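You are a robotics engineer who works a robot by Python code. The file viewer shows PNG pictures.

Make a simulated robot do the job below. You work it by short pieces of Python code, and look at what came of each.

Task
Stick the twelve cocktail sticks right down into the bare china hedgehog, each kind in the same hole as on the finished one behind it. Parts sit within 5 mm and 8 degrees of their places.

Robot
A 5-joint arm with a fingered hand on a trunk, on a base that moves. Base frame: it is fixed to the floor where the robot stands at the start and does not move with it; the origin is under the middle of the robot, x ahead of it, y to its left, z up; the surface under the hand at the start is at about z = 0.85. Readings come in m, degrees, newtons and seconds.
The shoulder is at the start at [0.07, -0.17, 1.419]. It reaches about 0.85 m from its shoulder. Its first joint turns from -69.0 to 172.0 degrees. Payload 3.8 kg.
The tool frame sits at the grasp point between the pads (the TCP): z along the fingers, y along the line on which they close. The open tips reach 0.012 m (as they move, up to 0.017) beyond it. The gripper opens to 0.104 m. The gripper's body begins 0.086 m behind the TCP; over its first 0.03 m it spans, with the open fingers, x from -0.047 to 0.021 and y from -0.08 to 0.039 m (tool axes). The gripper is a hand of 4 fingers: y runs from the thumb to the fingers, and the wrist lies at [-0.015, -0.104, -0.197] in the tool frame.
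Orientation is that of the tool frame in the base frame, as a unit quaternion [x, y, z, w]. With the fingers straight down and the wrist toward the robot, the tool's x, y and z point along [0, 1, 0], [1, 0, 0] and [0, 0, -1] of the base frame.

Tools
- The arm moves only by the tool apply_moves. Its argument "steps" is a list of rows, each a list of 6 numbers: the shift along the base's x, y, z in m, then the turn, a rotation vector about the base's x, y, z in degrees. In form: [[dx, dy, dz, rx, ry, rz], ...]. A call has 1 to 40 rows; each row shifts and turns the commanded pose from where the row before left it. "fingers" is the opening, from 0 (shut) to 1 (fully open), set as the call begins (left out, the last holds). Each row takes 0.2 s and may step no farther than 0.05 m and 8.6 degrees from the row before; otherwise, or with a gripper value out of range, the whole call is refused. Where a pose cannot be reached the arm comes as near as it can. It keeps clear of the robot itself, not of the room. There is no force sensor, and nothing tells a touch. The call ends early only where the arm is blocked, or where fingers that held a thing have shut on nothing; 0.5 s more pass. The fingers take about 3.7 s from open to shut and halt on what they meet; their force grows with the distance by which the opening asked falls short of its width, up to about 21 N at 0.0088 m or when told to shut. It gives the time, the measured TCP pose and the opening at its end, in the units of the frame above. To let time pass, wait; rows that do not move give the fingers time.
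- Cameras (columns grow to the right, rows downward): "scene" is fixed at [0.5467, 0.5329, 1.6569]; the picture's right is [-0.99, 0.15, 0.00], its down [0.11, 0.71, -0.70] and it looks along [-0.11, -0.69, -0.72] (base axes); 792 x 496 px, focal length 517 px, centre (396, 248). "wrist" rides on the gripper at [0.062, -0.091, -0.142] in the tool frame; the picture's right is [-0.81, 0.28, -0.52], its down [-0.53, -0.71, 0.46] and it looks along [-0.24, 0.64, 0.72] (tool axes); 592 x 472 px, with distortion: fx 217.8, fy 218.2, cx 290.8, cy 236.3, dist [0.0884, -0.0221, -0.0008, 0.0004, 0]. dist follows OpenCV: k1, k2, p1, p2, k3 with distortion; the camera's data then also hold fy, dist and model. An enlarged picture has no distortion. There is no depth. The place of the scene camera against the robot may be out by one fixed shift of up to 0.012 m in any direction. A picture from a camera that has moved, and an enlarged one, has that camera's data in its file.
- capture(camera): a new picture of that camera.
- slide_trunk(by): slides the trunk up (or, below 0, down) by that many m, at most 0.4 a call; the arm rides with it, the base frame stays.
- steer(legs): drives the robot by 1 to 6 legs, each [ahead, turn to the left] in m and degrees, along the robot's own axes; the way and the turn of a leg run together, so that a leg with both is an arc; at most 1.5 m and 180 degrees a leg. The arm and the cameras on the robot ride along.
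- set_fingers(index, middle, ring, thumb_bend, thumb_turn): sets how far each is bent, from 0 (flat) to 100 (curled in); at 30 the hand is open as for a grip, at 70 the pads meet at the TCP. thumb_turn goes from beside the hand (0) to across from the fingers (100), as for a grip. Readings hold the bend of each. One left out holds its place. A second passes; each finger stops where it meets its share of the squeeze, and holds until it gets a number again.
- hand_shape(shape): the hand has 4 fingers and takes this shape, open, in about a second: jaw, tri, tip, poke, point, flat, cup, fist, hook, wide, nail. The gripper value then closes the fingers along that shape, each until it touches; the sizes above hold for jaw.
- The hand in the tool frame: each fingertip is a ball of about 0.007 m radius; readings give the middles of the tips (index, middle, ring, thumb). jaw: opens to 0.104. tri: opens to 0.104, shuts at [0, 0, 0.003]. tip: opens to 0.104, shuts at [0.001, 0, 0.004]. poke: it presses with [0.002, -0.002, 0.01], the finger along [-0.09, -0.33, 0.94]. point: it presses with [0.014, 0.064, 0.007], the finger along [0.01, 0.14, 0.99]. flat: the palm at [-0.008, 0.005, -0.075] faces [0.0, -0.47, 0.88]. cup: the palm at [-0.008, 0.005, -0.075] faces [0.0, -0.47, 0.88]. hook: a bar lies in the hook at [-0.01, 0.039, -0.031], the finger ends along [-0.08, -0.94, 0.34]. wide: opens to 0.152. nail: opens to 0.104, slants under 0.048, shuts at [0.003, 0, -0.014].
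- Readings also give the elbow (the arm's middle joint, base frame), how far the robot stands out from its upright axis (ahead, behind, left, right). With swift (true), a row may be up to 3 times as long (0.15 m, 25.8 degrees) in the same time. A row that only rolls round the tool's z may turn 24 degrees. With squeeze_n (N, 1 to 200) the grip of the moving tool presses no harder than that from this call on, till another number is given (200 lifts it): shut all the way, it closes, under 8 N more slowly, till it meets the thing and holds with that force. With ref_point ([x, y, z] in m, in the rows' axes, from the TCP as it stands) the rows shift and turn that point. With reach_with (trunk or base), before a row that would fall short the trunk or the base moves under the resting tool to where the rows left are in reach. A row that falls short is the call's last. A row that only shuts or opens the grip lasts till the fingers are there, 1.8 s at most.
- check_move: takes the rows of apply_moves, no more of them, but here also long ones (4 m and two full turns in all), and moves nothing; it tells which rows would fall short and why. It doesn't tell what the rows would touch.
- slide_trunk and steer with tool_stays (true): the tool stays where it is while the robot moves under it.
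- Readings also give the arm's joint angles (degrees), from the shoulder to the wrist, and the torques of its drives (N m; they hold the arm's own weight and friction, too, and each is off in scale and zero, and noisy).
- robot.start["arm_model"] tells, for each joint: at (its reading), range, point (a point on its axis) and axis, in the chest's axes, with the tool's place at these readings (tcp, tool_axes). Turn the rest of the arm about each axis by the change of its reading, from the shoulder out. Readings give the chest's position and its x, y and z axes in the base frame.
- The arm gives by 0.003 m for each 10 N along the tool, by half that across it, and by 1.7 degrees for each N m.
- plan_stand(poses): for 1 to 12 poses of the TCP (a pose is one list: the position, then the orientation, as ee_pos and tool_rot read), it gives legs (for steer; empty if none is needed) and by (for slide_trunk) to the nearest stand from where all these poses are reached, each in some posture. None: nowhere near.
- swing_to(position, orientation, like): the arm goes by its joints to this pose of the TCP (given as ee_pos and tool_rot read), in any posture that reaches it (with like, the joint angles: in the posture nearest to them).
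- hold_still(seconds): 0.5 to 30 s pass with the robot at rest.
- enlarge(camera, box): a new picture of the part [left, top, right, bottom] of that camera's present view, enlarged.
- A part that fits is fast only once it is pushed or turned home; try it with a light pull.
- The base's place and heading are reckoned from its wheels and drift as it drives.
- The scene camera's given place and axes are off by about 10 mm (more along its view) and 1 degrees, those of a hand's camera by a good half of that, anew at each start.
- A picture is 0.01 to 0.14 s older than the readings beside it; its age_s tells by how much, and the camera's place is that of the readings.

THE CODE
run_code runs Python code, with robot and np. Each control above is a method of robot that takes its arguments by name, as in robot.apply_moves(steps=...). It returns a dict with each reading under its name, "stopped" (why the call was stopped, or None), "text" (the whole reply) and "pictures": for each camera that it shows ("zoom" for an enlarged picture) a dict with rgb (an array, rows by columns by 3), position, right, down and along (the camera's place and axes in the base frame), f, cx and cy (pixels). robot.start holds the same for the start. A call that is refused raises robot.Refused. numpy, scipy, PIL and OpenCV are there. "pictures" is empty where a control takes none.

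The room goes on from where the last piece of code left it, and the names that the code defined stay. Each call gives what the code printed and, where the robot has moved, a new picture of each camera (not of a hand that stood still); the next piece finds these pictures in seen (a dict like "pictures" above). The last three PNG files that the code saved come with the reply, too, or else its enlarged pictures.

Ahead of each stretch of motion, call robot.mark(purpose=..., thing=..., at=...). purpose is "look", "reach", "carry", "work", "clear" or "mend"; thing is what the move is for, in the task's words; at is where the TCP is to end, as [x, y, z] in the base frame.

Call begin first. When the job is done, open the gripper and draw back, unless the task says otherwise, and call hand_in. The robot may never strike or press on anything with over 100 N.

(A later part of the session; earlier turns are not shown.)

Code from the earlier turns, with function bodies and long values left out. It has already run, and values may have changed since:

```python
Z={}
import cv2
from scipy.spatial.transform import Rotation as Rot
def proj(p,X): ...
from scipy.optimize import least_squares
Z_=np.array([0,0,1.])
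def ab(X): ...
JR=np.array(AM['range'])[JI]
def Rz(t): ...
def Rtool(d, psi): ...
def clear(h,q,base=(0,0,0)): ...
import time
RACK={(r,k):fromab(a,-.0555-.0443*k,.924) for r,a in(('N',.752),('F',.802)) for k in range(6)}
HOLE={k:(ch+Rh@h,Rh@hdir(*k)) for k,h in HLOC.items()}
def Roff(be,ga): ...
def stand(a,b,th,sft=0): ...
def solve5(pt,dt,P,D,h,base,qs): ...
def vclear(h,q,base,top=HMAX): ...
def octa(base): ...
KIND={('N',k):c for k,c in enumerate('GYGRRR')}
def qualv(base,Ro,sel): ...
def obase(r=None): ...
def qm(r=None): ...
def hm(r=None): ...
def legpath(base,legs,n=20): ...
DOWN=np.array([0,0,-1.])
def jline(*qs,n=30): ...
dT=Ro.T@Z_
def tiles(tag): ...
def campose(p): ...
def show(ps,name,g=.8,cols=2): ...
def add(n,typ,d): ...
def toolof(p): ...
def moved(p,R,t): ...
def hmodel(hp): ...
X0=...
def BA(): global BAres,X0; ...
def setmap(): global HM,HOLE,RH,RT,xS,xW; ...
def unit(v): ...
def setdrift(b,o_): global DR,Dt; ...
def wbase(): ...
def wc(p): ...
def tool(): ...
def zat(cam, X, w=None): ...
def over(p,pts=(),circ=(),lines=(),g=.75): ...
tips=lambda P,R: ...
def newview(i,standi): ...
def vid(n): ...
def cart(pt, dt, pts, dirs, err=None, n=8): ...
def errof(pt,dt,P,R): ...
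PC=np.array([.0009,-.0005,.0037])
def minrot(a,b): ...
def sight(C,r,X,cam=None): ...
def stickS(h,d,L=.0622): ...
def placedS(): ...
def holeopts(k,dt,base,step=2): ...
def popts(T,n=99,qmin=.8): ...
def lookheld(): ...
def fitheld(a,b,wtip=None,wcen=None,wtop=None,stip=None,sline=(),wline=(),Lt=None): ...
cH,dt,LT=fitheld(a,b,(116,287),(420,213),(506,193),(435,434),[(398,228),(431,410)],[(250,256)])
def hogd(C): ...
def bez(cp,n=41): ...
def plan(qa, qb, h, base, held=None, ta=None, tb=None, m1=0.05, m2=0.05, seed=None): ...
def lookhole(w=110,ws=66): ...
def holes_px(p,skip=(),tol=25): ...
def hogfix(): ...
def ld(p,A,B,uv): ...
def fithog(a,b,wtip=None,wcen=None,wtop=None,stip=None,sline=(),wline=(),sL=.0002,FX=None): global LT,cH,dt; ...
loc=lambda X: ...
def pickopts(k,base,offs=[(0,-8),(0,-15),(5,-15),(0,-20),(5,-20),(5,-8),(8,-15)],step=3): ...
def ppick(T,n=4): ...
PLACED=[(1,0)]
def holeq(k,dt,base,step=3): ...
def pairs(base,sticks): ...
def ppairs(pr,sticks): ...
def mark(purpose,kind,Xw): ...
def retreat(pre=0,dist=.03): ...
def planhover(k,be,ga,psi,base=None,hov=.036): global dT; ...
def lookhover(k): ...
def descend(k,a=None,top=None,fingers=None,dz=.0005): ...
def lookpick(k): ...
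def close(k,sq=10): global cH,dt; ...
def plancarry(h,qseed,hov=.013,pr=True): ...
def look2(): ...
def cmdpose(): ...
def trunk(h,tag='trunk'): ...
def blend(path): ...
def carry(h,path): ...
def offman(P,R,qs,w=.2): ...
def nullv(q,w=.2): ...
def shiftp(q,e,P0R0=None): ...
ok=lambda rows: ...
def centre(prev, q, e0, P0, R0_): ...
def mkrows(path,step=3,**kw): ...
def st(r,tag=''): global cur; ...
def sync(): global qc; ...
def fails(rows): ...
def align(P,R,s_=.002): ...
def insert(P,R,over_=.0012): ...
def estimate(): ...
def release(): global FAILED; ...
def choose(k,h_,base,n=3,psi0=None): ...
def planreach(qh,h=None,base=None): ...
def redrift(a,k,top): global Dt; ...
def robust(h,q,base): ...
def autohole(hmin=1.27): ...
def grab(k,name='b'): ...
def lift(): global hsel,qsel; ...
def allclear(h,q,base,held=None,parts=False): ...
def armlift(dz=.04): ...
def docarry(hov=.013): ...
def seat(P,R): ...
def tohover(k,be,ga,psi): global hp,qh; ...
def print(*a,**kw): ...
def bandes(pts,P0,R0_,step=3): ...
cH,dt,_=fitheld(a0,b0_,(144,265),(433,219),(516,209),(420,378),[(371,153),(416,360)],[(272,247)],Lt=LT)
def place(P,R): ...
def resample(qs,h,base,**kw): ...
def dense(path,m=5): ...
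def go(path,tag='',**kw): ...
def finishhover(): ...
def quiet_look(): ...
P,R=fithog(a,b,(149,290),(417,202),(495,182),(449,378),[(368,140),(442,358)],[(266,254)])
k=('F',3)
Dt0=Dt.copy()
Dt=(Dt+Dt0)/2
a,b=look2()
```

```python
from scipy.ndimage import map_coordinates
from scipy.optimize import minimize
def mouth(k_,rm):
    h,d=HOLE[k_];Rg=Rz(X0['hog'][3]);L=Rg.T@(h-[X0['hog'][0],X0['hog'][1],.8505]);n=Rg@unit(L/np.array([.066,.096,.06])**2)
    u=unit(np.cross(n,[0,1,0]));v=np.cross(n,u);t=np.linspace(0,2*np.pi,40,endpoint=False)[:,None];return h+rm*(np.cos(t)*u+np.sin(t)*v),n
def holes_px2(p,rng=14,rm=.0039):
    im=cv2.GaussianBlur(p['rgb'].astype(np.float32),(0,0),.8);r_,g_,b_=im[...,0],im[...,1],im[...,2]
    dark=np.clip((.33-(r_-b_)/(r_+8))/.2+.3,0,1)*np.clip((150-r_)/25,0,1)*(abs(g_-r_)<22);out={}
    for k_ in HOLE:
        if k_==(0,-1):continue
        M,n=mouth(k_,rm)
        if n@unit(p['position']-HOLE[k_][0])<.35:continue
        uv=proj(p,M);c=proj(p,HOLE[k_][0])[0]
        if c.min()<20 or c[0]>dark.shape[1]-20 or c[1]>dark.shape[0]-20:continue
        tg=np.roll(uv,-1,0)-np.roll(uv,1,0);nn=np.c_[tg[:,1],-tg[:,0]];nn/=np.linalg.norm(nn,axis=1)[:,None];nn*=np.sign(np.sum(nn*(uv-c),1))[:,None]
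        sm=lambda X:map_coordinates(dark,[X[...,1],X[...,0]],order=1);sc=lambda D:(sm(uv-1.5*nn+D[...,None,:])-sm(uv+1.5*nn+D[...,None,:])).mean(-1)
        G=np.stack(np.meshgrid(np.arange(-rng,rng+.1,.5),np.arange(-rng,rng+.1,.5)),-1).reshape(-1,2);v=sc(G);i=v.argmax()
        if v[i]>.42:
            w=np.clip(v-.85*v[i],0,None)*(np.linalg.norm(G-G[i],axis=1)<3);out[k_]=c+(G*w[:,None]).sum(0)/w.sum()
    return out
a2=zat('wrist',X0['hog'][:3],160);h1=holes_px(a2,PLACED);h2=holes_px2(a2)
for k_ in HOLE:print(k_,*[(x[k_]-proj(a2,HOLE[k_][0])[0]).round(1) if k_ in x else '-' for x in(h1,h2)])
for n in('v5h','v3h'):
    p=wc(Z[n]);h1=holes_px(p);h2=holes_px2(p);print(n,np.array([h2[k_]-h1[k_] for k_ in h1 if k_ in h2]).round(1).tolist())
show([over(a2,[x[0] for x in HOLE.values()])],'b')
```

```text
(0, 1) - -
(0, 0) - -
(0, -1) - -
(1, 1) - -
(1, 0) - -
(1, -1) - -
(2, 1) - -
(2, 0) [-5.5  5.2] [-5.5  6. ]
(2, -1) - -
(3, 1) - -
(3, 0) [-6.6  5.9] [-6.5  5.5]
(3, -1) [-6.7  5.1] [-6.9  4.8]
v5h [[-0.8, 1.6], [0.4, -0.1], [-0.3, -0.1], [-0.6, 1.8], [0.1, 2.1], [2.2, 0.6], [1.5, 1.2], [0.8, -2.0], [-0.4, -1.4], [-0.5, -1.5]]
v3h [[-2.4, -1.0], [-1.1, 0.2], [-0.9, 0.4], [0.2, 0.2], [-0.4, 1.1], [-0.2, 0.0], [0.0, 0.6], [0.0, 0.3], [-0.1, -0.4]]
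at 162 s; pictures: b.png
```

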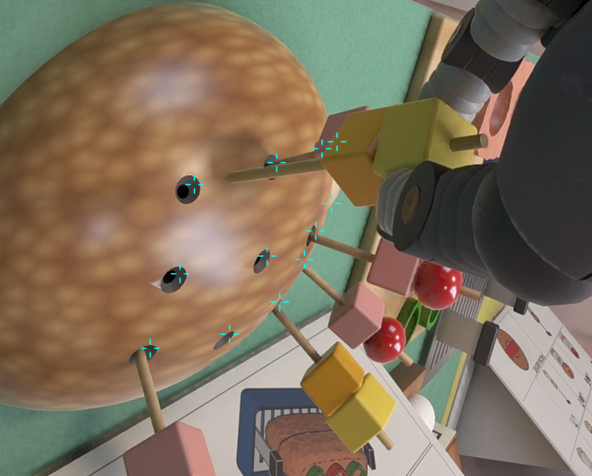

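```python
best=[]
for rm in(.0037,.0039,.004,.0041,.0042,.0043):
    e=[]
    for n in('v5h','v3h'):
        p=wc(Z[n]);h1=holes_px(p);h2=holes_px2(p,rm=rm);e+=[h2[k_]-h1[k_] for k_ in h1 if k_ in h2]
    best.append((np.sqrt(np.mean(np.square(e))),rm,len(e)))
print(np.round(best,4));RM=min(best)[1]
def hogfix():
    a2=zat('wrist',X0['hog'][:3],160);h1=holes_px(a2,skip=PLACED);hp_={**holes_px2(a2,rm=RM),**h1};ks=list(hp_);sg=np.array([.5 if k_ in h1 else 1.2 for k_ in ks])[:,None];piv=X0['hog'][:3]
    def T(x): R=Rot.from_rotvec(x[3:]).as_matrix();return R,piv+x[:3]-R@piv
    f=lambda x:np.r_[x/[.002,.002,.001,.003,.003,.004],(((proj(moved(a2,*T(x)),[HOLE[k_][0] for k_ in ks])-[hp_[k_] for k_ in ks])/sg).ravel() if ks else [])]
    r=least_squares(f,np.zeros(6),x_scale=.001,loss='soft_l1');print('hogfix',len(h1),len(ks),'holes',(r.x[:3]*1000).round(1),'res',np.abs(np.r_[0,r.fun[6:]]).max().round(1));global NH;NH=len(ks);return T(r.x)
def place(P,R):
    align(P,R);P,R,e=estimate();assert e<.002 and NH>=2,'look first';seat(P,R);release()
P,R=fithog(a,b,(112,262),None,(529,200),(322,370),[(471,161),(335,352)],[(265,239)])
place(P,R);k=('N',2);choose(k,(2,1),wbase());choose(('F',2),(1,-1),wbase());choose(('F',2),(3,0),wbase())
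```

```text
[[ 0.4335  0.0037 20.    ]
 [ 1.0403  0.0039 19.    ]
 [ 1.2235  0.004  12.    ]
 [ 1.7246  0.0041  9.    ]
 [ 1.291   0.0042  4.    ]
 [ 1.4365  0.0043  3.    ]]
hogfix 4 5 holes [-0.3  2.9  0.1] res 0.8
held c [ 0.0025 -0.0006  0.0008] d [ 0.3908 -0.0055  0.9205] turned 1.8 L 0.0704 res [ 1.4 -0.1 -1.4 -0.6  0.1 -0.3 -0.1  0.3 -1.8  0.6  0.1 -1.5  0.5  0.6  1.5  0.8]
tip over hole 16.5 mm, lateral [-1.5  0.6 -0.8] angle 1.7
align (3 rows) t 163.4  open 0.0118 q [-58.1, 29.6, 110.1, 11.3, -54.9] h 1.4719
hogfix 2 5 holes [0.3 1.8 0.3] res 0.9
est: tip over hole 3.2 mm, lateral [-0.5 -0.2 -0.3] angle 0.4
clear [0.073 0.01  0.047]
insert (7 rows) t 165.3  open 0.0118 q [-53.2, 25.8, 104.3, 13.6, -53.1] h 1.4721
hogfix 2 3 holes [0.3 1.1 1. ] res 0.2
est: tip over hole -21.8 mm, lateral [-0.4 -0.  -0.3] angle 0.2
slid px [2 0] 0.84
open t 166.8  open 0.0261 q [-53.0, 25.8, 104.2, 13.5, -53.1] h 1.4704
retreat (3 rows) t 167.8  open 0.0262 q [-58.6, 29.8, 111.6, 9.5, -55.6] h 1.4704
('N', 2) (2, 1) be 4 ga -15 psi 84 h 1.240 [-53. 105.  54.  43.  69.] clear 25 (14) hover 53 Q 0.83 hole 0.93
('N', 2) (2, 1) be 4 ga -15 psi 81 h 1.248 [-53. 104.  55.  40.  71.] clear 25 (23) hover 50 Q 0.83 hole 0.92
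('N', 2) (2, 1) be 4 ga -20 psi 87 h 1.255 [-51. 102.  57.  38.  61.] clear 23 (14) hover 51 Q 0.77 hole 0.94
('F', 2) (1, -1) be 4 ga -15 psi 60 h 1.222 [-57. 108.  48.  35.  92.] clear 25 (14) hover 36 Q 0.83 hole 1.17
('F', 2) (1, -1) be 0 ga -15 psi 45 h 1.256 [-58. 107.  56.  17. 103.] clear 23 (23) hover 31 Q 0.77 hole 1.63
('F', 2) (1, -1) be 8 ga -20 psi 72 h 1.221 [-58. 109.  47.  38.  79.] clear 26 (14) hover 42 Q 0.83 hole 1.98
('F', 2) (3, 0) be 4 ga -15 psi 60 h 1.222 [-57. 108.  48.  35.  92.] clear 25 (14) hover 36 Q 0.83 hole 1.84
('F', 2) (3, 0) be 0 ga -15 psi 45 h 1.256 [-58. 107.  56.  17. 103.] clear 23 (23) hover 31 Q 0.77 hole 1.65
('F', 2) (3, 0) be 8 ga -20 psi 72 h 1.221 [-58. 109.  47.  38.  79.] clear 26 (14) hover 42 Q 0.83 hole 1.98
at 168 s; pictures: scene, wrist, b.png
```

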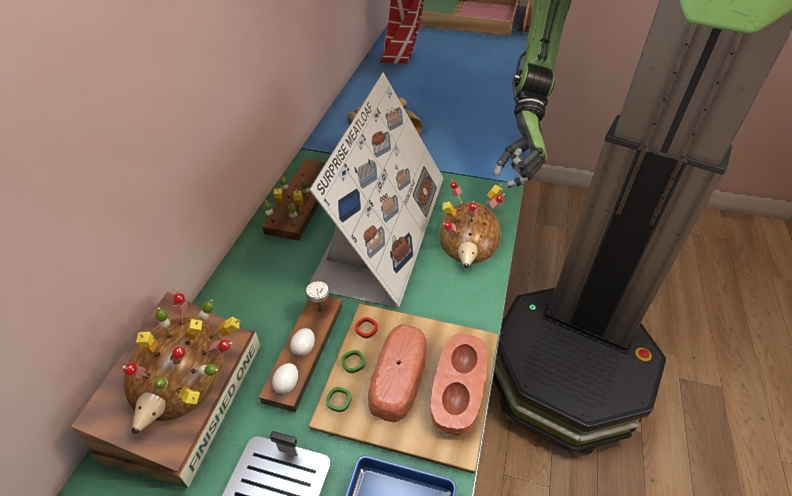

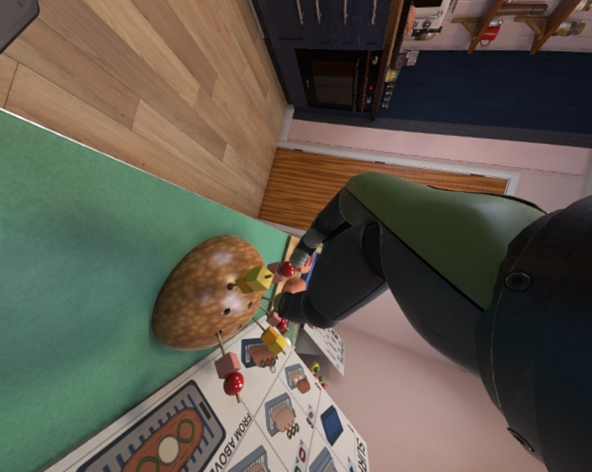

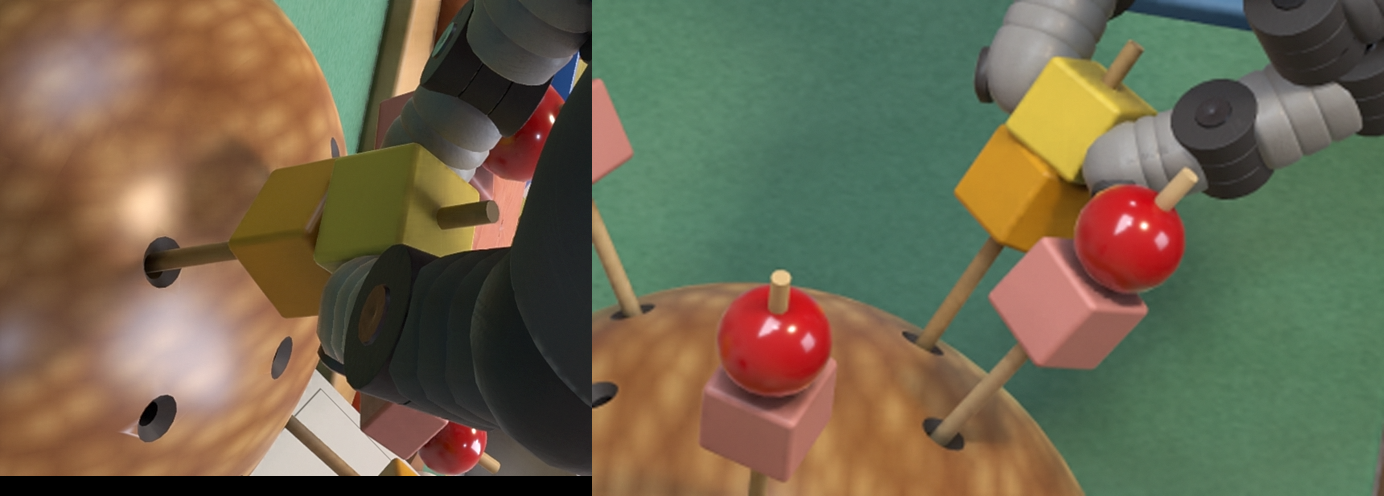

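```python
tohover(k,4,-15,83);a=lookhover(k)
```

```text
grasp 1.243 [-53.1 104.5  54.2  42.3  69.6] hover [-52.5 106.3  47.4  55.8  62.4] 0.0 clear [ 0.026 14.   ] (53, 23)
plan: length 0.58, clear env/hog/self [41. 13. 57.] at [61  0  0] zmax 1.191
   band [ 0.5 -0.1 -0.3 -0.7 -0.1 -0.1 -0.2  0.3  0.2  0.3  0. ]
to hover (28 rows) t 171.1  open 0.0262 q [-53.5, 104.0, 91.2, 53.5, -10.6] h 1.4727
    out of reach, approached as far as the arm can: row 14 (row 14: the arm can't take that pose from this posture; short by 0.021 m and 4.0 degrees) cmd-fk [-1.6 -1.7  2.7]
   band [-1.8 -2.2 -2.7 -2.6 -2.8 -3.2 -3.2]
to hover (17 rows) t 175.0  open 0.0262 q [-52.2, 106.4, 46.3, 57.6, 62.8] h 1.4693
trunk t 178.1  open 0.0262 q [-52.3, 106.3, 46.6, 57.1, 62.5] h 1.2462
pinch - item [-0.0016 -0.0007  0.0421]
pred top [[377.4 225. ]] holes {('N', 1): [320.0, 161.0], ('N', 2): [185.4, 258.9], ('N', 3): [10.0, 386.5], ('F', 1): [411.4, 331.0], ('F', 2): [291.5, 448.7], ('F', 3): [136.1, 601.2]}
at 178 s; pictures: scene, wrist, a.png
```

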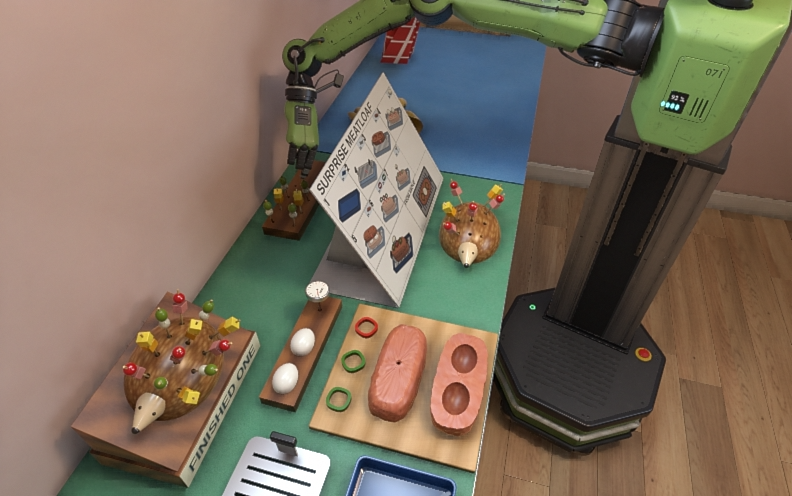

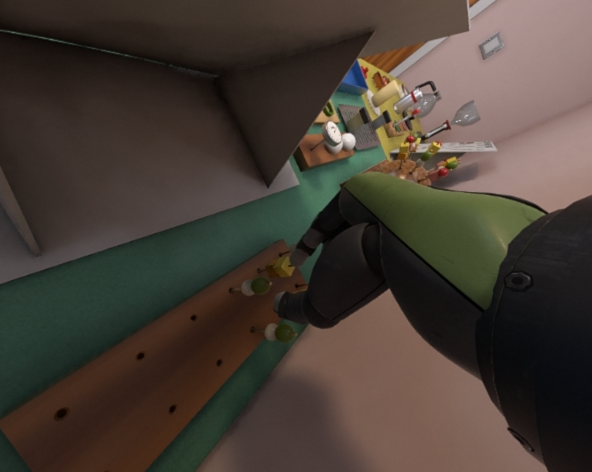

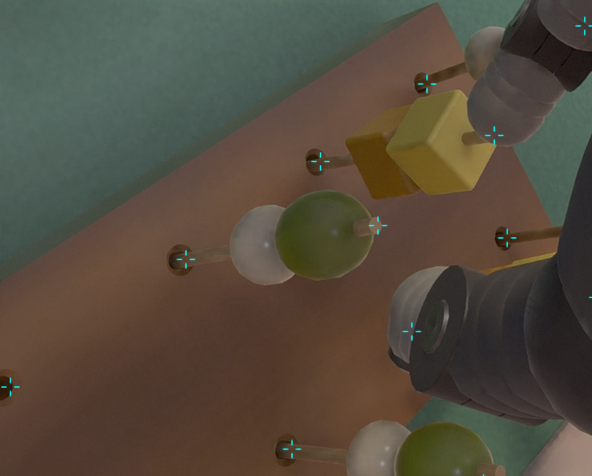

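```python
def descend(k,bias=None,dz=.0008):
    P,R=tool();err=errof(PC,dT,P,R);tgt=RACK[k]+[0,0,dz];y=unit(R[:,1]*[1,1,0]);tgt=tgt+y*(np.clip((RH[k]-tgt)@y*.5,-.001,.001) if bias is None else bias)
    path=cart(PC,dT,[tgt+.024*Z_,tgt],[DOWN,DOWN],err);c=min(clear(hm(),q,wbase()) for q in path);print('clear',np.round(c,3));assert c[0]>.012
    go(path,'down',vmax=.012,wmax=4,v0=.8,v1=.5,ramp=.02)
def grab(k,name='b'):
    P,R=tool();e=R.T@(P+R@PC-RACK[k]);a=zat('wrist',RACK[k]-[0,0,.008],110);im=over(a,[RT[k],RH[k],P+R@PC],[(P+R@PC,.009)],g=.65);show([im],name);print('pinch - item',e)
    assert abs(e[0])<.0017 and abs(e[1])<.004 and abs(e[2])<.0025,'not centred'
    close(k)
redrift(a,k,(375,225));descend(k,-.0025);grab(k);hk=(2,1);lift();a,b=look2()
```

```text
shift [0.0005 0.0003 0.    ]
clear [ 0.028 14.   ]
down (5 rows) t 179.6  open 0.0262 q [-53.1, 103.9, 54.4, 41.2, 69.9] h 1.2462
pinch - item [-0.0004 -0.0042  0.0018]
Traceback (most recent call last):
  File "code83", line 10, in <module>
    redrift(a,k,(375,225));descend(k,-.0025);grab(k);hk=(2,1);lift();a,b=look2()
                                             ~~~~^^^
  File "code83", line 8, in grab
    assert abs(e[0])<.0017 and abs(e[1])<.004 and abs(e[2])<.0025,'not centred'
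           ^^^^^^^^^^^^^^^^^^^^^^^^^^^^^^^^^^^^^^^^^^^^^^^^^^^^^^
AssertionError: not centred
at 180 s; pictures: scene, wrist, b.png
```

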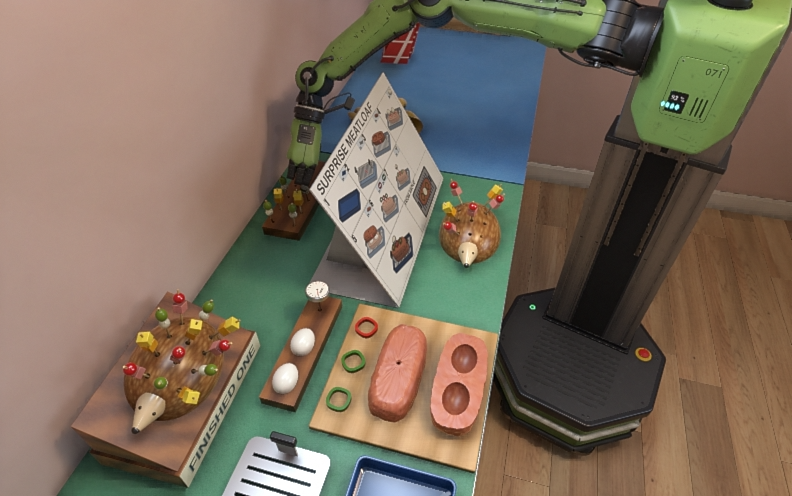

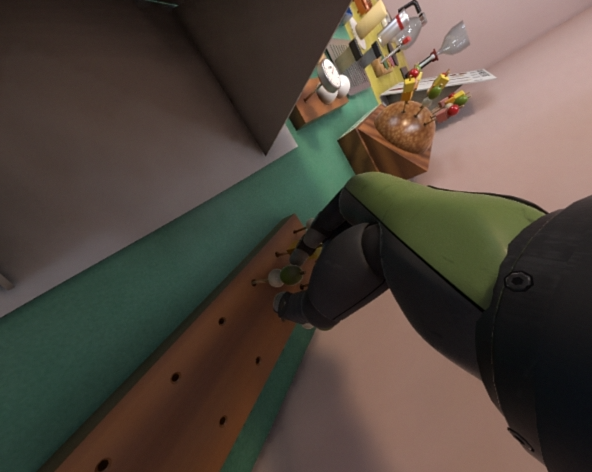

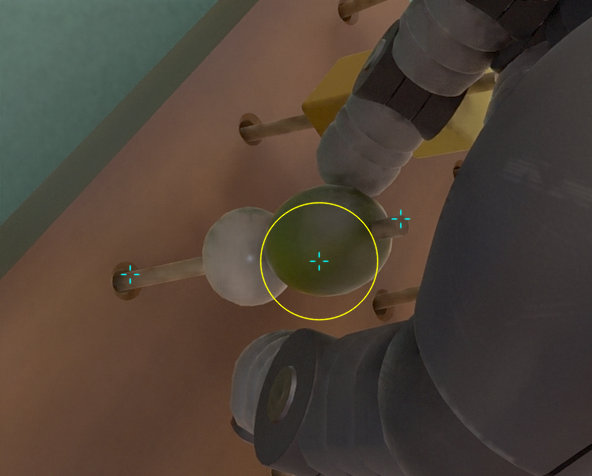

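```python
close(k);hk=(2,1);lift();a,b=look2()
```

```text
close t 181.1  open 0.0127 q [-53.1, 103.9, 54.4, 41.3, 69.8] h 1.2462
dt [0.3218 0.0983 0.9417]
score 0.06 robust 0.16   psi  106 h 1.401 [-56.  85.  99.  31.  46.] clear 28 cw 1.01 ca -0.74 sight 30 nb 5 Q 0.8
score -0.31 robust -0.22   psi  114 h 1.391 [-54.  85.  96.  37.  41.] clear 15 cw 0.87 ca -0.61 sight 31 nb 3 Q 0.5
score -1.11 robust -1.00   psi   96 h 1.411 [-56.  84. 101.  22.  54.] clear 45 cw 1.32 ca -0.99 sight 30 nb 2 Q 0.6
Traceback (most recent call last):
  File "code84", line 2, in <module>
    close(k);hk=(2,1);lift();a,b=look2()
                      ~~~~^^
  File "code67", line 29, in lift
    sc,rb,r=autohole(hm()+.06);assert rb>.4;hsel,qsel=r[1],r[2:7];assert hsel>hm()+.04,'low trunk'
                                      ^^^^^
AssertionError
at 181 s; pictures: scene, wrist
```

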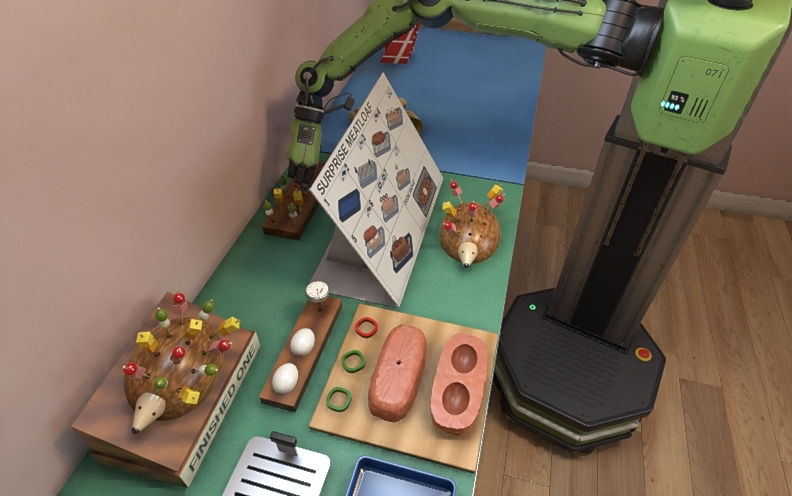

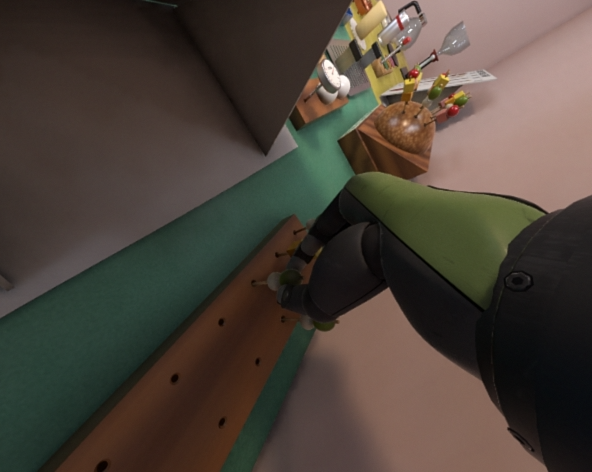

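```python
for hk in[(1,-1),(3,0),(0,0)]:
    print(hk);autohole(hm()+.06)
print('(2,1) by stand and grip')
for lg in([-.2,0],[-.1,0],[-.05,0],[0,0],[.03,0],[.05,4]):
    bs=legpath(wbase(),[lg])[-1]
    for dx,dy in[(.14,0),(.22,0),(.3,0),(.22,.07),(.32,.09)]:
        T=holeopts((2,1),unit([dx,dy,.96]),bs,3)
        if len(T):
            sc=np.minimum(T[:,-1],T[:,-2]/8+.3);r=T[sc.argmax()];print(lg,dx,dy,'%.2f'%sc.max(),end='');popts(r[None],qmin=-9)
```

```text
(1, -1)
score -0.43 robust 0.04   psi  116 h 1.414 [-29.   8. 136. -76. -73.] clear 89 cw 0.26 ca -0.10 sight 33 nb 13 Q 0.8
(3, 0)
score 0.62 robust 0.83   psi  108 h 1.478 [-56.  49. 104.  16.  -8.] clear 95 cw 0.63 ca -0.62 sight 40 nb 16 Q 1.0
score 0.46 robust 0.67   psi  110 h 1.474 [-57.  50. 105.  17.  -8.] clear 95 cw 0.67 ca -0.65 sight 40 nb 15 Q 0.9
score 0.28 robust 0.50   psi  112 h 1.471 [-57.  51. 105.  17.  -9.] clear 95 cw 0.70 ca -0.69 sight 41 nb 14 Q 0.9
(0, 0)
score 0.54 robust 0.97   psi   72 h 1.470 [ -4.  12. 109. -90. -28.] clear 89 cw 0.22 ca -0.00 sight -9 nb 6 Q 2.5
score 0.53 robust 0.97   psi   70 h 1.421 [  -2.   13.  117. -100.  -26.] clear 89 cw 0.24 ca -0.01 sight -7 nb 7 Q 1.5
(2,1) by stand and grip
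[-0.2, 0] 0.14 0 1.26   psi   36 h 1.292 [-53. 128.  99.   2. 152.] clear 41 cw 0.43 ca -0.29 sight 39 nb 8 Q 1.3
[-0.2, 0] 0.22 0 1.20   psi  -60 h 1.458 [ 52.  20.  19. -96.  82.] clear 36 cw 0.65 ca 0.11 sight 35 nb 14 Q 1.2
[-0.2, 0] 0.3 0 1.11   psi  -42 h 1.478 [ 43.  19.  33. -94.  67.] clear 33 cw 0.64 ca 0.16 sight 37 nb 20 Q 1.1
[-0.2, 0] 0.22 0.07 0.96   psi   42 h 1.295 [-55. 131.  96.   6. 147.] clear 45 cw 0.44 ca -0.29 sight 37 nb 5 Q 1.1
[-0.2, 0] 0.32 0.09 1.10   psi  102 h 1.142 [-30. 117.  92.  41.  90.] clear 33 cw 0.71 ca -0.14 sight 30 nb 7 Q 1.1
[-0.1, 0] 0.14 0 0.77   psi   33 h 1.367 [-58. 113. 110. -12. 138.] clear 41 cw 0.94 ca -0.77 sight 40 nb 9 Q 0.8
[-0.1, 0] 0.22 0 0.81   psi   39 h 1.366 [-58. 113. 111. -14. 131.] clear 45 cw 0.98 ca -0.82 sight 38 nb 7 Q 0.8
[-0.1, 0] 0.3 0 0.80   psi   42 h 1.366 [-58. 115. 113. -18. 127.] clear 49 cw 0.87 ca -0.74 sight 38 nb 6 Q 0.8
[-0.1, 0] 0.22 0.07 0.82   psi   96 h 1.311 [-46. 100.  97.  32.  76.] clear 24 cw 0.96 ca -0.52 sight 30 nb 5 Q 0.8
[-0.1, 0] 0.32 0.09 0.81   psi  105 h 1.317 [-46.  99.  98.  32.  64.] clear 27 cw 0.98 ca -0.56 sight 30 nb 7 Q 0.8
[-0.05, 0] 0.14 0 0.43   psi   30 h 1.397 [-61. 105. 113. -18. 133.] clear 40 cw 1.85 ca -1.61 sight 40 nb 10 Q 0.4
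[-0.05, 0] 0.22 0 0.42   psi   33 h 1.397 [-62. 108. 115. -21. 130.] clear 44 cw 1.51 ca -1.34 sight 40 nb 9 Q 0.4
[-0.05, 0] 0.3 0 0.86   psi   96 h 1.370 [-49.  86.  99.  28.  61.] clear 29 cw 0.93 ca -0.62 sight 31 nb 5 Q 0.9
[-0.05, 0] 0.22 0.07 0.64   psi   87 h 1.370 [-52.  93. 100.  23.  74.] clear 39 cw 1.25 ca -0.85 sight 30 nb 4 Q 0.6
[-0.05, 0] 0.32 0.09 0.43   psi   45 h 1.396 [-62. 109. 113. -17. 118.] clear 49 cw 1.53 ca -1.34 sight 36 nb 2 Q 0.4
[0, 0] 0.14 0 0.43   psi   90 h 1.391 [-54.  84.  96.  34.  66.] clear 12 cw 0.81 ca -0.57 sight 32 nb 1 Q 0.4
[0, 0] 0.22 0 0.70   psi   84 h 1.410 [-55.  81. 100.  23.  65.] clear 38 cw 1.06 ca -0.79 sight 31 nb 3 Q 0.8
[0, 0] 0.3 0 0.80   psi   99 h 1.402 [-54.  80.  97.  32.  51.] clear 23 cw 0.81 ca -0.59 sight 32 nb 4 Q 0.8
[0, 0] 0.22 0.07 0.14   psi   63 h 1.420 [-57.  87. 107.   2.  85.] clear 55 cw 5.58 ca -4.41 sight 33 nb 0 Q 0.1
[0, 0] 0.32 0.09 0.10   psi  120 h 1.381 [-54.  87.  95.  43.  38.] clear 3 cw 0.80 ca -0.55 sight 31 nb 6 Q 0.1
[0.03, 0] 0.14 0 0.60   psi   81 h 1.420 [-57.  79.  98.  27.  67.] clear 28 cw 0.93 ca -0.71 sight 32 nb 2 Q 0.9
[0.03, 0] 0.22 0 0.82   psi   90 h 1.420 [-57.  79.  97.  29.  57.] clear 27 cw 0.86 ca -0.66 sight 31 nb 4 Q 0.9
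[0.03, 0] 0.3 0 0.87   psi   96 h 1.423 [-56.  77.  97.  30.  49.] clear 29 cw 0.82 ca -0.63 sight 31 nb 4 Q 1.0
[0.03, 0] 0.22 0.07 0.66   psi   99 h 1.411 [-58.  83.  97.  33.  53.] clear 19 cw 0.94 ca -0.70 sight 30 nb 3 Q 0.7
[0.03, 0] 0.32 0.09 0.77   psi  102 h 1.421 [-58.  81.  99.  29.  45.] clear 33 cw 1.01 ca -0.78 sight 30 nb 5 Q 0.8
[0.05, 4] 0.14 0 0.63   psi   81 h 1.450 [-60.  72.  93.  30.  62.] clear 28 cw 0.81 ca -0.64 sight 32 nb 2 Q 0.6
[0.05, 4] 0.22 0 0.68   psi   87 h 1.454 [-59.  70.  93.  30.  54.] clear 33 cw 0.79 ca -0.63 sight 31 nb 3 Q 0.7
[0.05, 4] 0.3 0 0.73   psi   90 h 1.461 [-59.  68.  94.  29.  47.] clear 41 cw 0.78 ca -0.63 sight 31 nb 4 Q 0.7
[0.05, 4] 0.22 0.07 0.52   psi   81 h 1.459 [-61.  73.  97.  22.  60.] clear 48 cw 1.21 ca -0.98 sight 30 nb 1 Q 0.5
[0.05, 4] 0.32 0.09 0.56   psi   87 h 1.465 [-60.  71.  98.  19.  51.] clear 57 cw 1.29 ca -1.06 sight 30 nb 2 Q 0.6
at 181 s; pictures: none, as the robot has not moved
```

```python
def robust(h,q,base,verbose=False):
    hh,hd=HOLE[hk];worst=np.full(4,9.)
    for pert in([0,0,0],[.03,0,0],[-.03,0,0],[0,.03,0],[0,-.03,0]):
        d=unit(dt+pert);tipT=cH+LT*d
        for seq in([-.008,-.024],[-.008,.004,.014]):
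            qq=q
            for s_ in seq:
                qq,e=solve5(tipT,d,hh+s_*hd,-hd,h,base,qq)
                if e>.05:return -1
            c=allclear(h,qq,base,None,1);worst=np.minimum(worst,[np.minimum(qq-JR[:,0],JR[:,1]-qq).min()/5,c[0]/.022,(c[1]+.004)/.008,c[2]/.015])
    return worst if verbose else worst.min()
dt_keep=dt.copy();t0=time.time()
for hk in[(2,1),(1,-1),(3,0),(0,0),(2,0),(0,-1)]:
    row=[]
    for lg in([-.1,0],[-.05,0],[0,0],[.03,0],[.05,4]):
        bs=legpath(wbase(),[lg])[-1];o_=[]
        for dx,dy in[(.26,0),(.24,.06),(.32,.09)]:
            dt=unit([dx,dy,.96]);T=holeopts(hk,dt,bs,2);T=T[T[:,1]<1.479] if len(T) else T
            T=T[np.argsort(-T[:,-1])][:3];o_.append(max([min(r[-1],robust(r[1],r[2:7],bs)) for r in T]+[0]))
        row.append('/'.join('%.1f'%x for x in o_))
    print(hk,'   '.join(row))
dt=dt_keep;print(time.time()-t0)
```

```text
(2, 1) 0.7/0.5/0.6   0.0/0.0/0.0   0.3/0.0/0.4   0.5/0.0/0.4   0.0/0.0/0.0
(1, -1) 1.3/1.1/1.1   0.9/1.1/1.1   0.6/0.2/0.3   0.2/0.2/0.0   1.2/0.8/0.4
(3, 0) 1.9/1.7/1.8   1.6/1.3/0.9   1.7/1.3/0.9   1.7/1.3/0.9   1.4/1.3/0.9
(0, 0) 1.2/1.2/1.3   1.2/1.3/1.2   1.3/1.3/1.2   1.3/1.3/1.3   1.3/1.4/1.3
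(2, 0) 1.1/1.1/0.7   0.0/1.0/0.7   1.0/0.8/0.6   1.0/0.8/0.8   0.0/0.0/0.0
(0, -1) 0.5/0.5/0.0   0.5/0.0/0.3   0.0/0.0/0.5   0.6/0.3/0.5   1.0/1.3/1.2
19.582015991210938
at 181 s; pictures: none, as the robot has not moved
```

```python
hk=(3,0);lift();a,b=look2()
```

```text
score 0.75 robust 0.96   psi  108 h 1.478 [-56.  49. 104.  16.  -8.] clear 95 cw 0.63 ca -0.62 sight 40 nb 16 Q 1.0
score 0.60 robust 0.81   psi  110 h 1.474 [-57.  50. 105.  17.  -8.] clear 95 cw 0.67 ca -0.65 sight 40 nb 15 Q 0.9
score 0.54 robust 0.87   psi  -28 h 1.434 [-37.  35. 133. -93. 101.] clear 95 cw 0.41 ca -0.21 sight 49 nb 5 Q 1.1
lift t 184.3  open 0.0124 q [-53.1, 103.9, 54.5, 41.3, 69.8] h 1.4766
pred wrist tip,top [[144.9, 252.9], [512.4, 221.2]] scene tip, mid [[1022.6, 397.0], [974.8, 188.3]] torq [10.47, 10.61, -5.1, 0.03, 0.13]
at 184 s; pictures: scene, wrist, a.png
```

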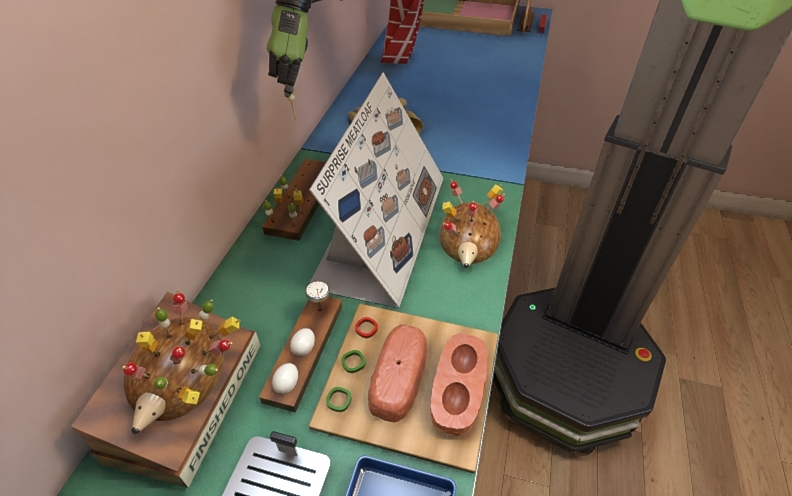

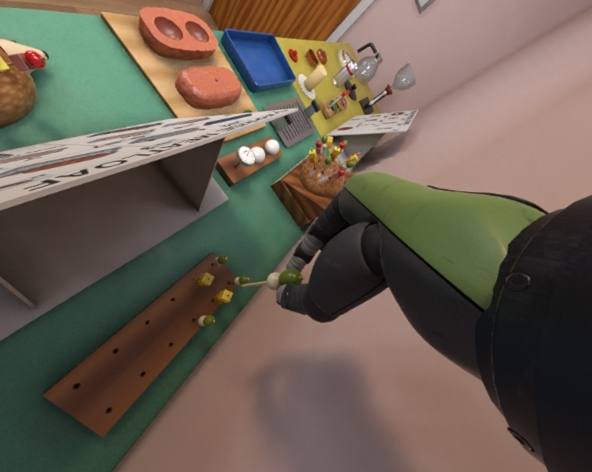

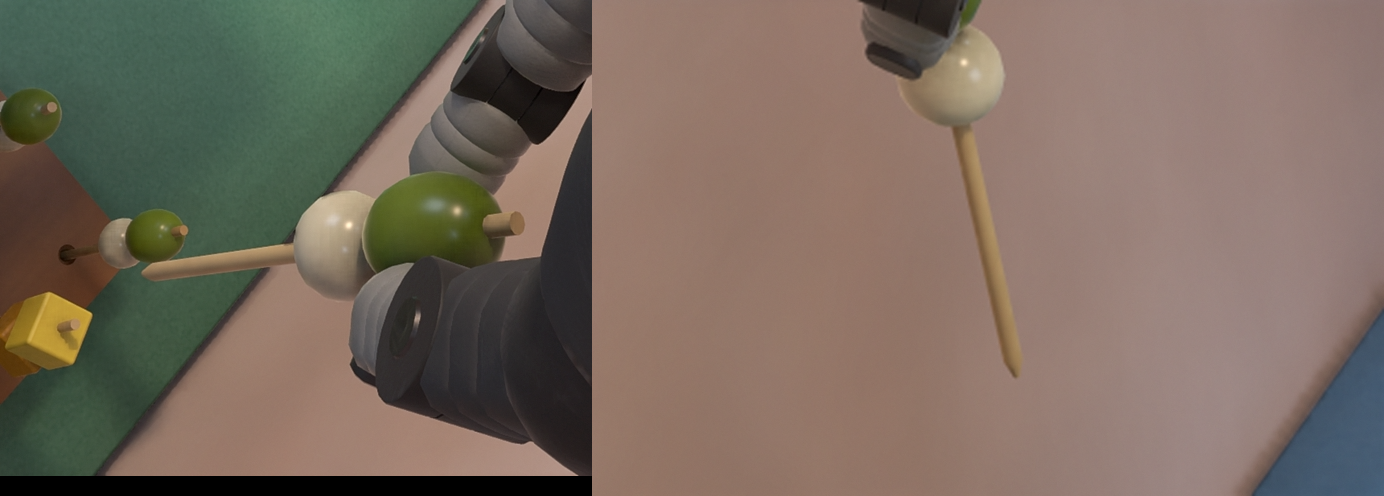

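```python
LT=.0707
cH,dt,_=fitheld(a,b,(141,273),None,(517,223),(425,378),[(370,130),(421,360)],[(290,253)],Lt=LT)
rb=robust(hm(),qsel,wbase(),True);print(rb);assert np.min(rb)>.5
docarry();a,b=look2()
```

```text
held c [ 0.0004 -0.0013  0.0021] d [0.3125 0.061  0.948 ] L 0.0707 scene off [-0.6 -6.2] sd [0.0033 0.0032 0.0001] res [-0.5 -0.8 -1.6 -0.1 -0.8  0.1  0.5  0.1 -0.5 -0.2  0.5  0.   0.9 -0.6 -0.2]
[1.0076 3.5268 2.806  6.223 ]
home [-53.  43. 102.  16.  -3.] [0.078 0.019 0.095] hover [-60.  57. 104.  24. -12.] [0.114 0.033 0.127]
plan: length 0.56, clear env/hog/self [ 41.  11. 127.] at [16 80 80] zmax 1.226
   band [ 0.   0.1 -0.1  0.2  0.5  1.1  1.5  1.3  1.3]
carry (23 rows) t 189.6  open 0.0125 q [-60.1, 57.5, 104.0, 23.8, -11.7] h 1.4777
pred wrist tip,top [[140.2, 260.8], [515.4, 210.5]] scene tip, mid [[968.6, 395.5], [994.9, 190.0]] torq [-4.21, 6.24, 4.53, 0.59, 0.11]
at 190 s; pictures: scene, wrist, a.png
```

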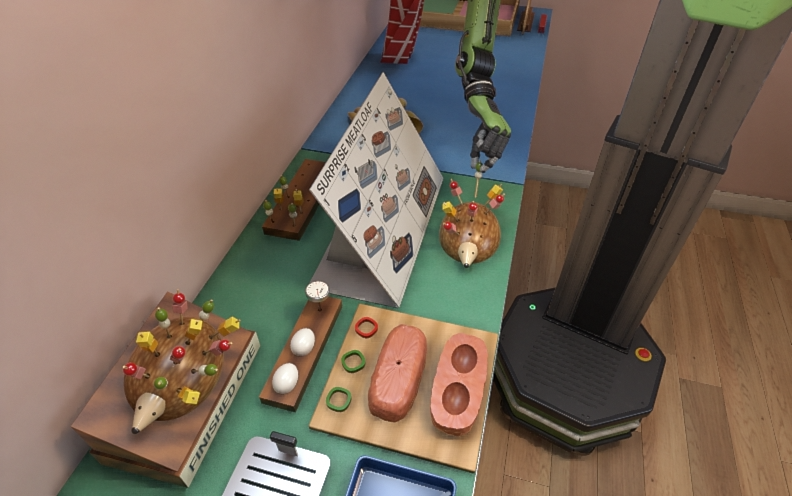

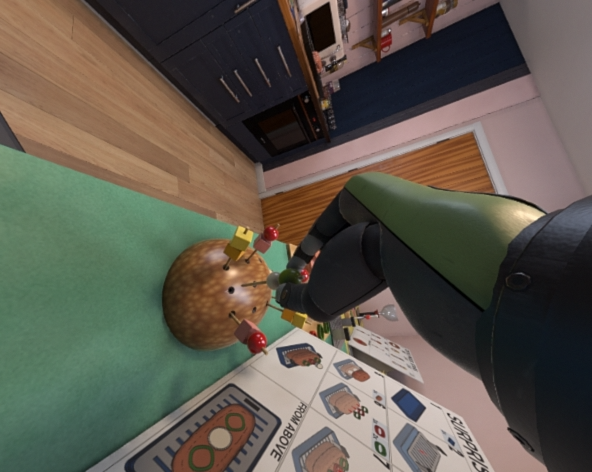

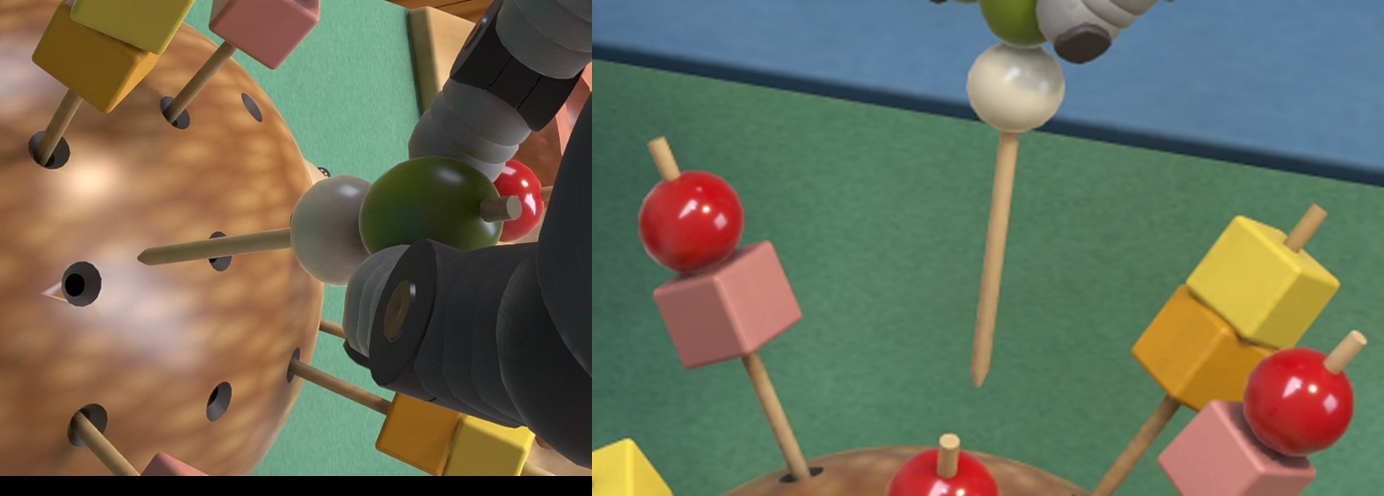

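```python
P,R=fithog(a,b,(137,258),None,(514,207),(386,388),[(417,136),(389,368)],[(286,238)])
place(P,R)
def choose2(k,h_,base,n=2,offs=[(-3,-12),(-3,-18),(0,-10),(0,-15),(0,-20),(3,-10),(3,-15),(3,-20),(3,-24),(7,-10),(7,-15),(7,-20)]):
    global hk,dt
    keep=hk,dt;hk=h_;T=pickopts(k,base,offs);T=T[T[:,-1]>.5];L=[]
    if KIND[k]=='Y':T=T[abs(T[:,2]-88)<=19]
    for be,ga in offs:
        t=T[(T[:,0]==be)&(T[:,1]==ga)]
        for r in t[np.argsort(-t[:,-1])][:1]:
            R=Rtool(DOWN,r[2])@Roff(be,ga);v=RH[k]-RT[k];y=unit(R[:,1]*[1,1,0]);dt=R.T@unit(v-.7*y*(v@y));H=holeopts(h_,dt,base,2);H=H[H[:,1]<1.479] if len(H) else H
            sc=max([(min(x[-1],robust(x[1],x[2:7],base)),round(x[1],3),int(x[0])) for x in H[np.argsort(-H[:,-1])][:5]]+[(0,0,0)]);L.append((min(r[-1]*1.15,sc[0]),r,sc))
    for m,r,sc in sorted(L,key=lambda x:-x[0])[:n]:print('  ',k,h_,'be %d ga %d psi %d h %.3f'%tuple(r[:4]),'clear %d Q %.2f'%(r[9],r[-1]),'hole %.2f h %.3f psi %d'%sc)
    hk,dt=keep
for lg in([-.02,0],[0,0],[.025,0],[.04,0]):
    print(lg);bs=legpath(wbase(),[lg])[-1];choose2(('F',2),(2,1),bs)
    if lg[0]>=0:choose2(('N',1),(2,0),bs,1)
```

```text
hogfix 2 3 holes [-0.2  1.1  0.8] res 0.7
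held c [ 0.0013 -0.0018  0.0008] d [0.3148 0.0635 0.947 ] turned 0.2 L 0.0706 res [ 0.8 -0.4 -1.1 -0.3  0.   0.  -0.  -0.3 -0.9  0.3  0.3 -0.4  0.3 -0.   1.1  0.5]
tip over hole 14.6 mm, lateral [-2.3  3.   0.9] angle 0.2
align (4 rows) t 191.0  open 0.0119 q [-57.6, 52.2, 102.7, 21.7, -8.2] h 1.4768
hogfix 2 4 holes [-1.5  1.7  0.2] res 0.3
est: tip over hole 1.3 mm, lateral [-1.1 -0.7 -0.4] angle 0.1
clear [0.077 0.018 0.095]
insert (7 rows) t 192.9  open 0.0119 q [-52.5, 43.0, 101.0, 16.3, -3.0] h 1.4763
hogfix 1 3 holes [-0.4  1.3  0.6] res 0.5
est: tip over hole -23.6 mm, lateral [-0.9  0.6  0.1] angle 0.1
slid px [5 2] 0.76
open t 194.8  open 0.0257 q [-52.5, 43.0, 100.7, 16.5, -3.0] h 1.4777
retreat (5 rows) t 196.3  open 0.0257 q [-58.4, 54.2, 102.8, 22.9, -9.6] h 1.4777
[-0.02, 0]
   ('F', 2) (2, 1) be 3 ga -20 psi 54 h 1.238 clear 19 Q 0.63 hole 0.43 h 1.393 psi 110
   ('F', 2) (2, 1) be 0 ga -15 psi 45 h 1.238 clear 18 Q 0.60 hole 0.38 h 1.393 psi 100
[0, 0]
   ('F', 2) (2, 1) be 0 ga -20 psi 51 h 1.259 clear 18 Q 0.60 hole 0.51 h 1.411 psi 104
   ('F', 2) (2, 1) be 3 ga -24 psi 60 h 1.256 clear 19 Q 0.63 hole 0.44 h 1.408 psi 114
   ('N', 1) (2, 0) be 0 ga -10 psi 69 h 1.216 clear 17 Q 0.57 hole 0.76 h 1.475 psi 68
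[0.025, 0]
   ('F', 2) (2, 1) be 3 ga -24 psi 66 h 1.270 clear 23 Q 0.77 hole 0.65 h 1.427 psi 110
   ('F', 2) (2, 1) be -3 ga -18 psi 51 h 1.276 clear 18 Q 0.60 hole 0.55 h 1.428 psi 98
   ('N', 1) (2, 0) be 3 ga -20 psi 90 h 1.243 clear 23 Q 0.77 hole 0.89 h 1.474 psi 92
[0.04, 0]
   ('F', 2) (2, 1) be 3 ga -24 psi 66 h 1.285 clear 26 Q 0.87 hole 0.70 h 1.434 psi 110
   ('F', 2) (2, 1) be 0 ga -20 psi 57 h 1.287 clear 25 Q 0.83 hole 0.57 h 1.435 psi 102
   ('N', 1) (2, 0) be -3 ga -12 psi 81 h 1.237 clear 22 Q 0.73 hole 0.88 h 1.479 psi 92
at 196 s; pictures: scene, wrist, b.png
```

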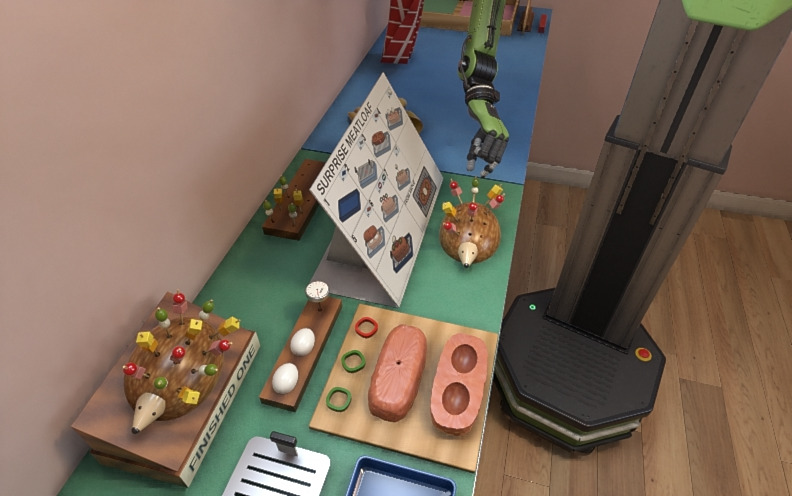

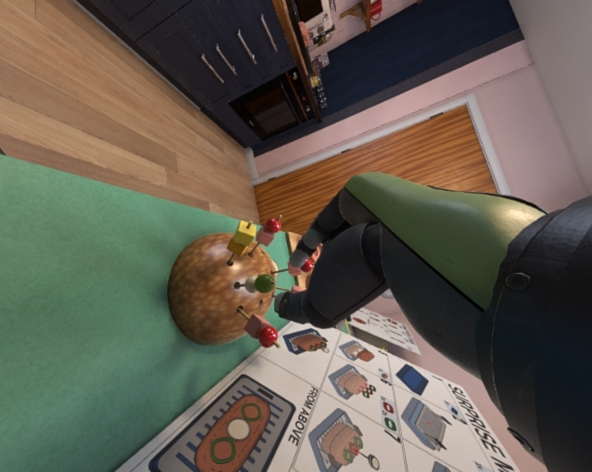

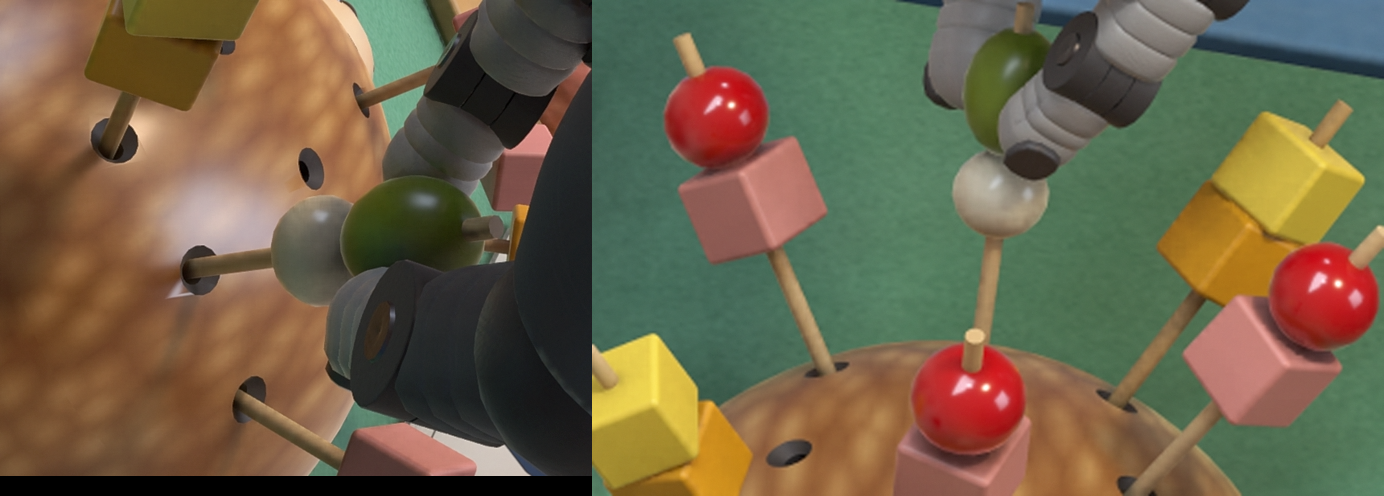

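```python
t0=time.time();O2=[(-3,-12),(0,-10),(0,-15),(0,-20),(3,-10),(3,-15),(3,-20),(3,-24),(7,-15),(7,-20)]
for lg in([.04,0],[.05,0],[.045,2]):
    bs=legpath(wbase(),[lg])[-1];print(lg,ab([*bs[:2],0])[:2],round(octa(bs),3))
    for k_,h_ in[(('F',2),(2,1)),(('N',1),(2,0)),(('F',1),(0,-1)),(('N',0),(1,-1)),(('F',0),(0,0))]:choose2(k_,h_,bs,1,O2)
print(time.time()-t0)
```

```text
[0.04, 0] [ 0.0093 -0.3222] 0.282
   ('F', 2) (2, 1) be 3 ga -24 psi 66 h 1.285 clear 26 Q 0.87 hole 0.70 h 1.434 psi 110
   ('N', 1) (2, 0) be -3 ga -12 psi 81 h 1.237 clear 22 Q 0.73 hole 0.88 h 1.479 psi 92
   ('F', 1) (0, -1) be 0 ga -15 psi 69 h 1.214 clear 22 Q 0.73 hole 0.75 h 1.413 psi 110
   ('N', 0) (1, -1) be 0 ga -10 psi 75 h 1.219 clear 22 Q 0.73 hole 0.54 h 1.426 psi 96
   ('F', 0) (0, 0) be 3 ga -15 psi 60 h 1.201 clear 24 Q 0.80 hole 1.35 h 1.429 psi 64
[0.05, 0] [ 0.012  -0.3126] 0.285
   ('F', 2) (2, 1) be 3 ga -20 psi 66 h 1.282 clear 32 Q 1.07 hole 0.59 h 1.436 psi 106
   ('N', 1) (2, 0) be 3 ga -10 psi 84 h 1.242 clear 35 Q 1.17 hole 0.50 h 1.478 psi 84
   ('F', 1) (0, -1) be 0 ga -15 psi 69 h 1.227 clear 26 Q 0.87 hole 0.76 h 1.414 psi 110
   ('N', 0) (1, -1) be 0 ga -10 psi 81 h 1.213 clear 25 Q 0.83 hole 0.40 h 1.426 psi 96
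   ('F', 0) (0, 0) be 3 ga -15 psi 60 h 1.214 clear 27 Q 0.90 hole 1.35 h 1.433 psi 64
[0.045, 2] [ 0.0099 -0.3172] 0.281
   ('F', 2) (2, 1) be 0 ga -20 psi 69 h 1.281 clear 26 Q 0.87 hole 0.51 h 1.452 psi 98
   ('N', 1) (2, 0) be -3 ga -12 psi 81 h 1.257 clear 24 Q 0.80 hole 0.02 h 1.478 psi 104
   ('F', 1) (0, -1) be 3 ga -15 psi 69 h 1.237 clear 30 Q 1.00 hole 0.99 h 1.458 psi 116
   ('N', 0) (1, -1) be 3 ga -10 psi 81 h 1.228 clear 29 Q 0.97 hole 0.86 h 1.462 psi 102
   ('F', 0) (0, 0) be 3 ga -15 psi 60 h 1.220 clear 26 Q 0.87 hole 1.36 h 1.435 psi 62
41.3464834690094
at 196 s; pictures: none, as the robot has not moved
```

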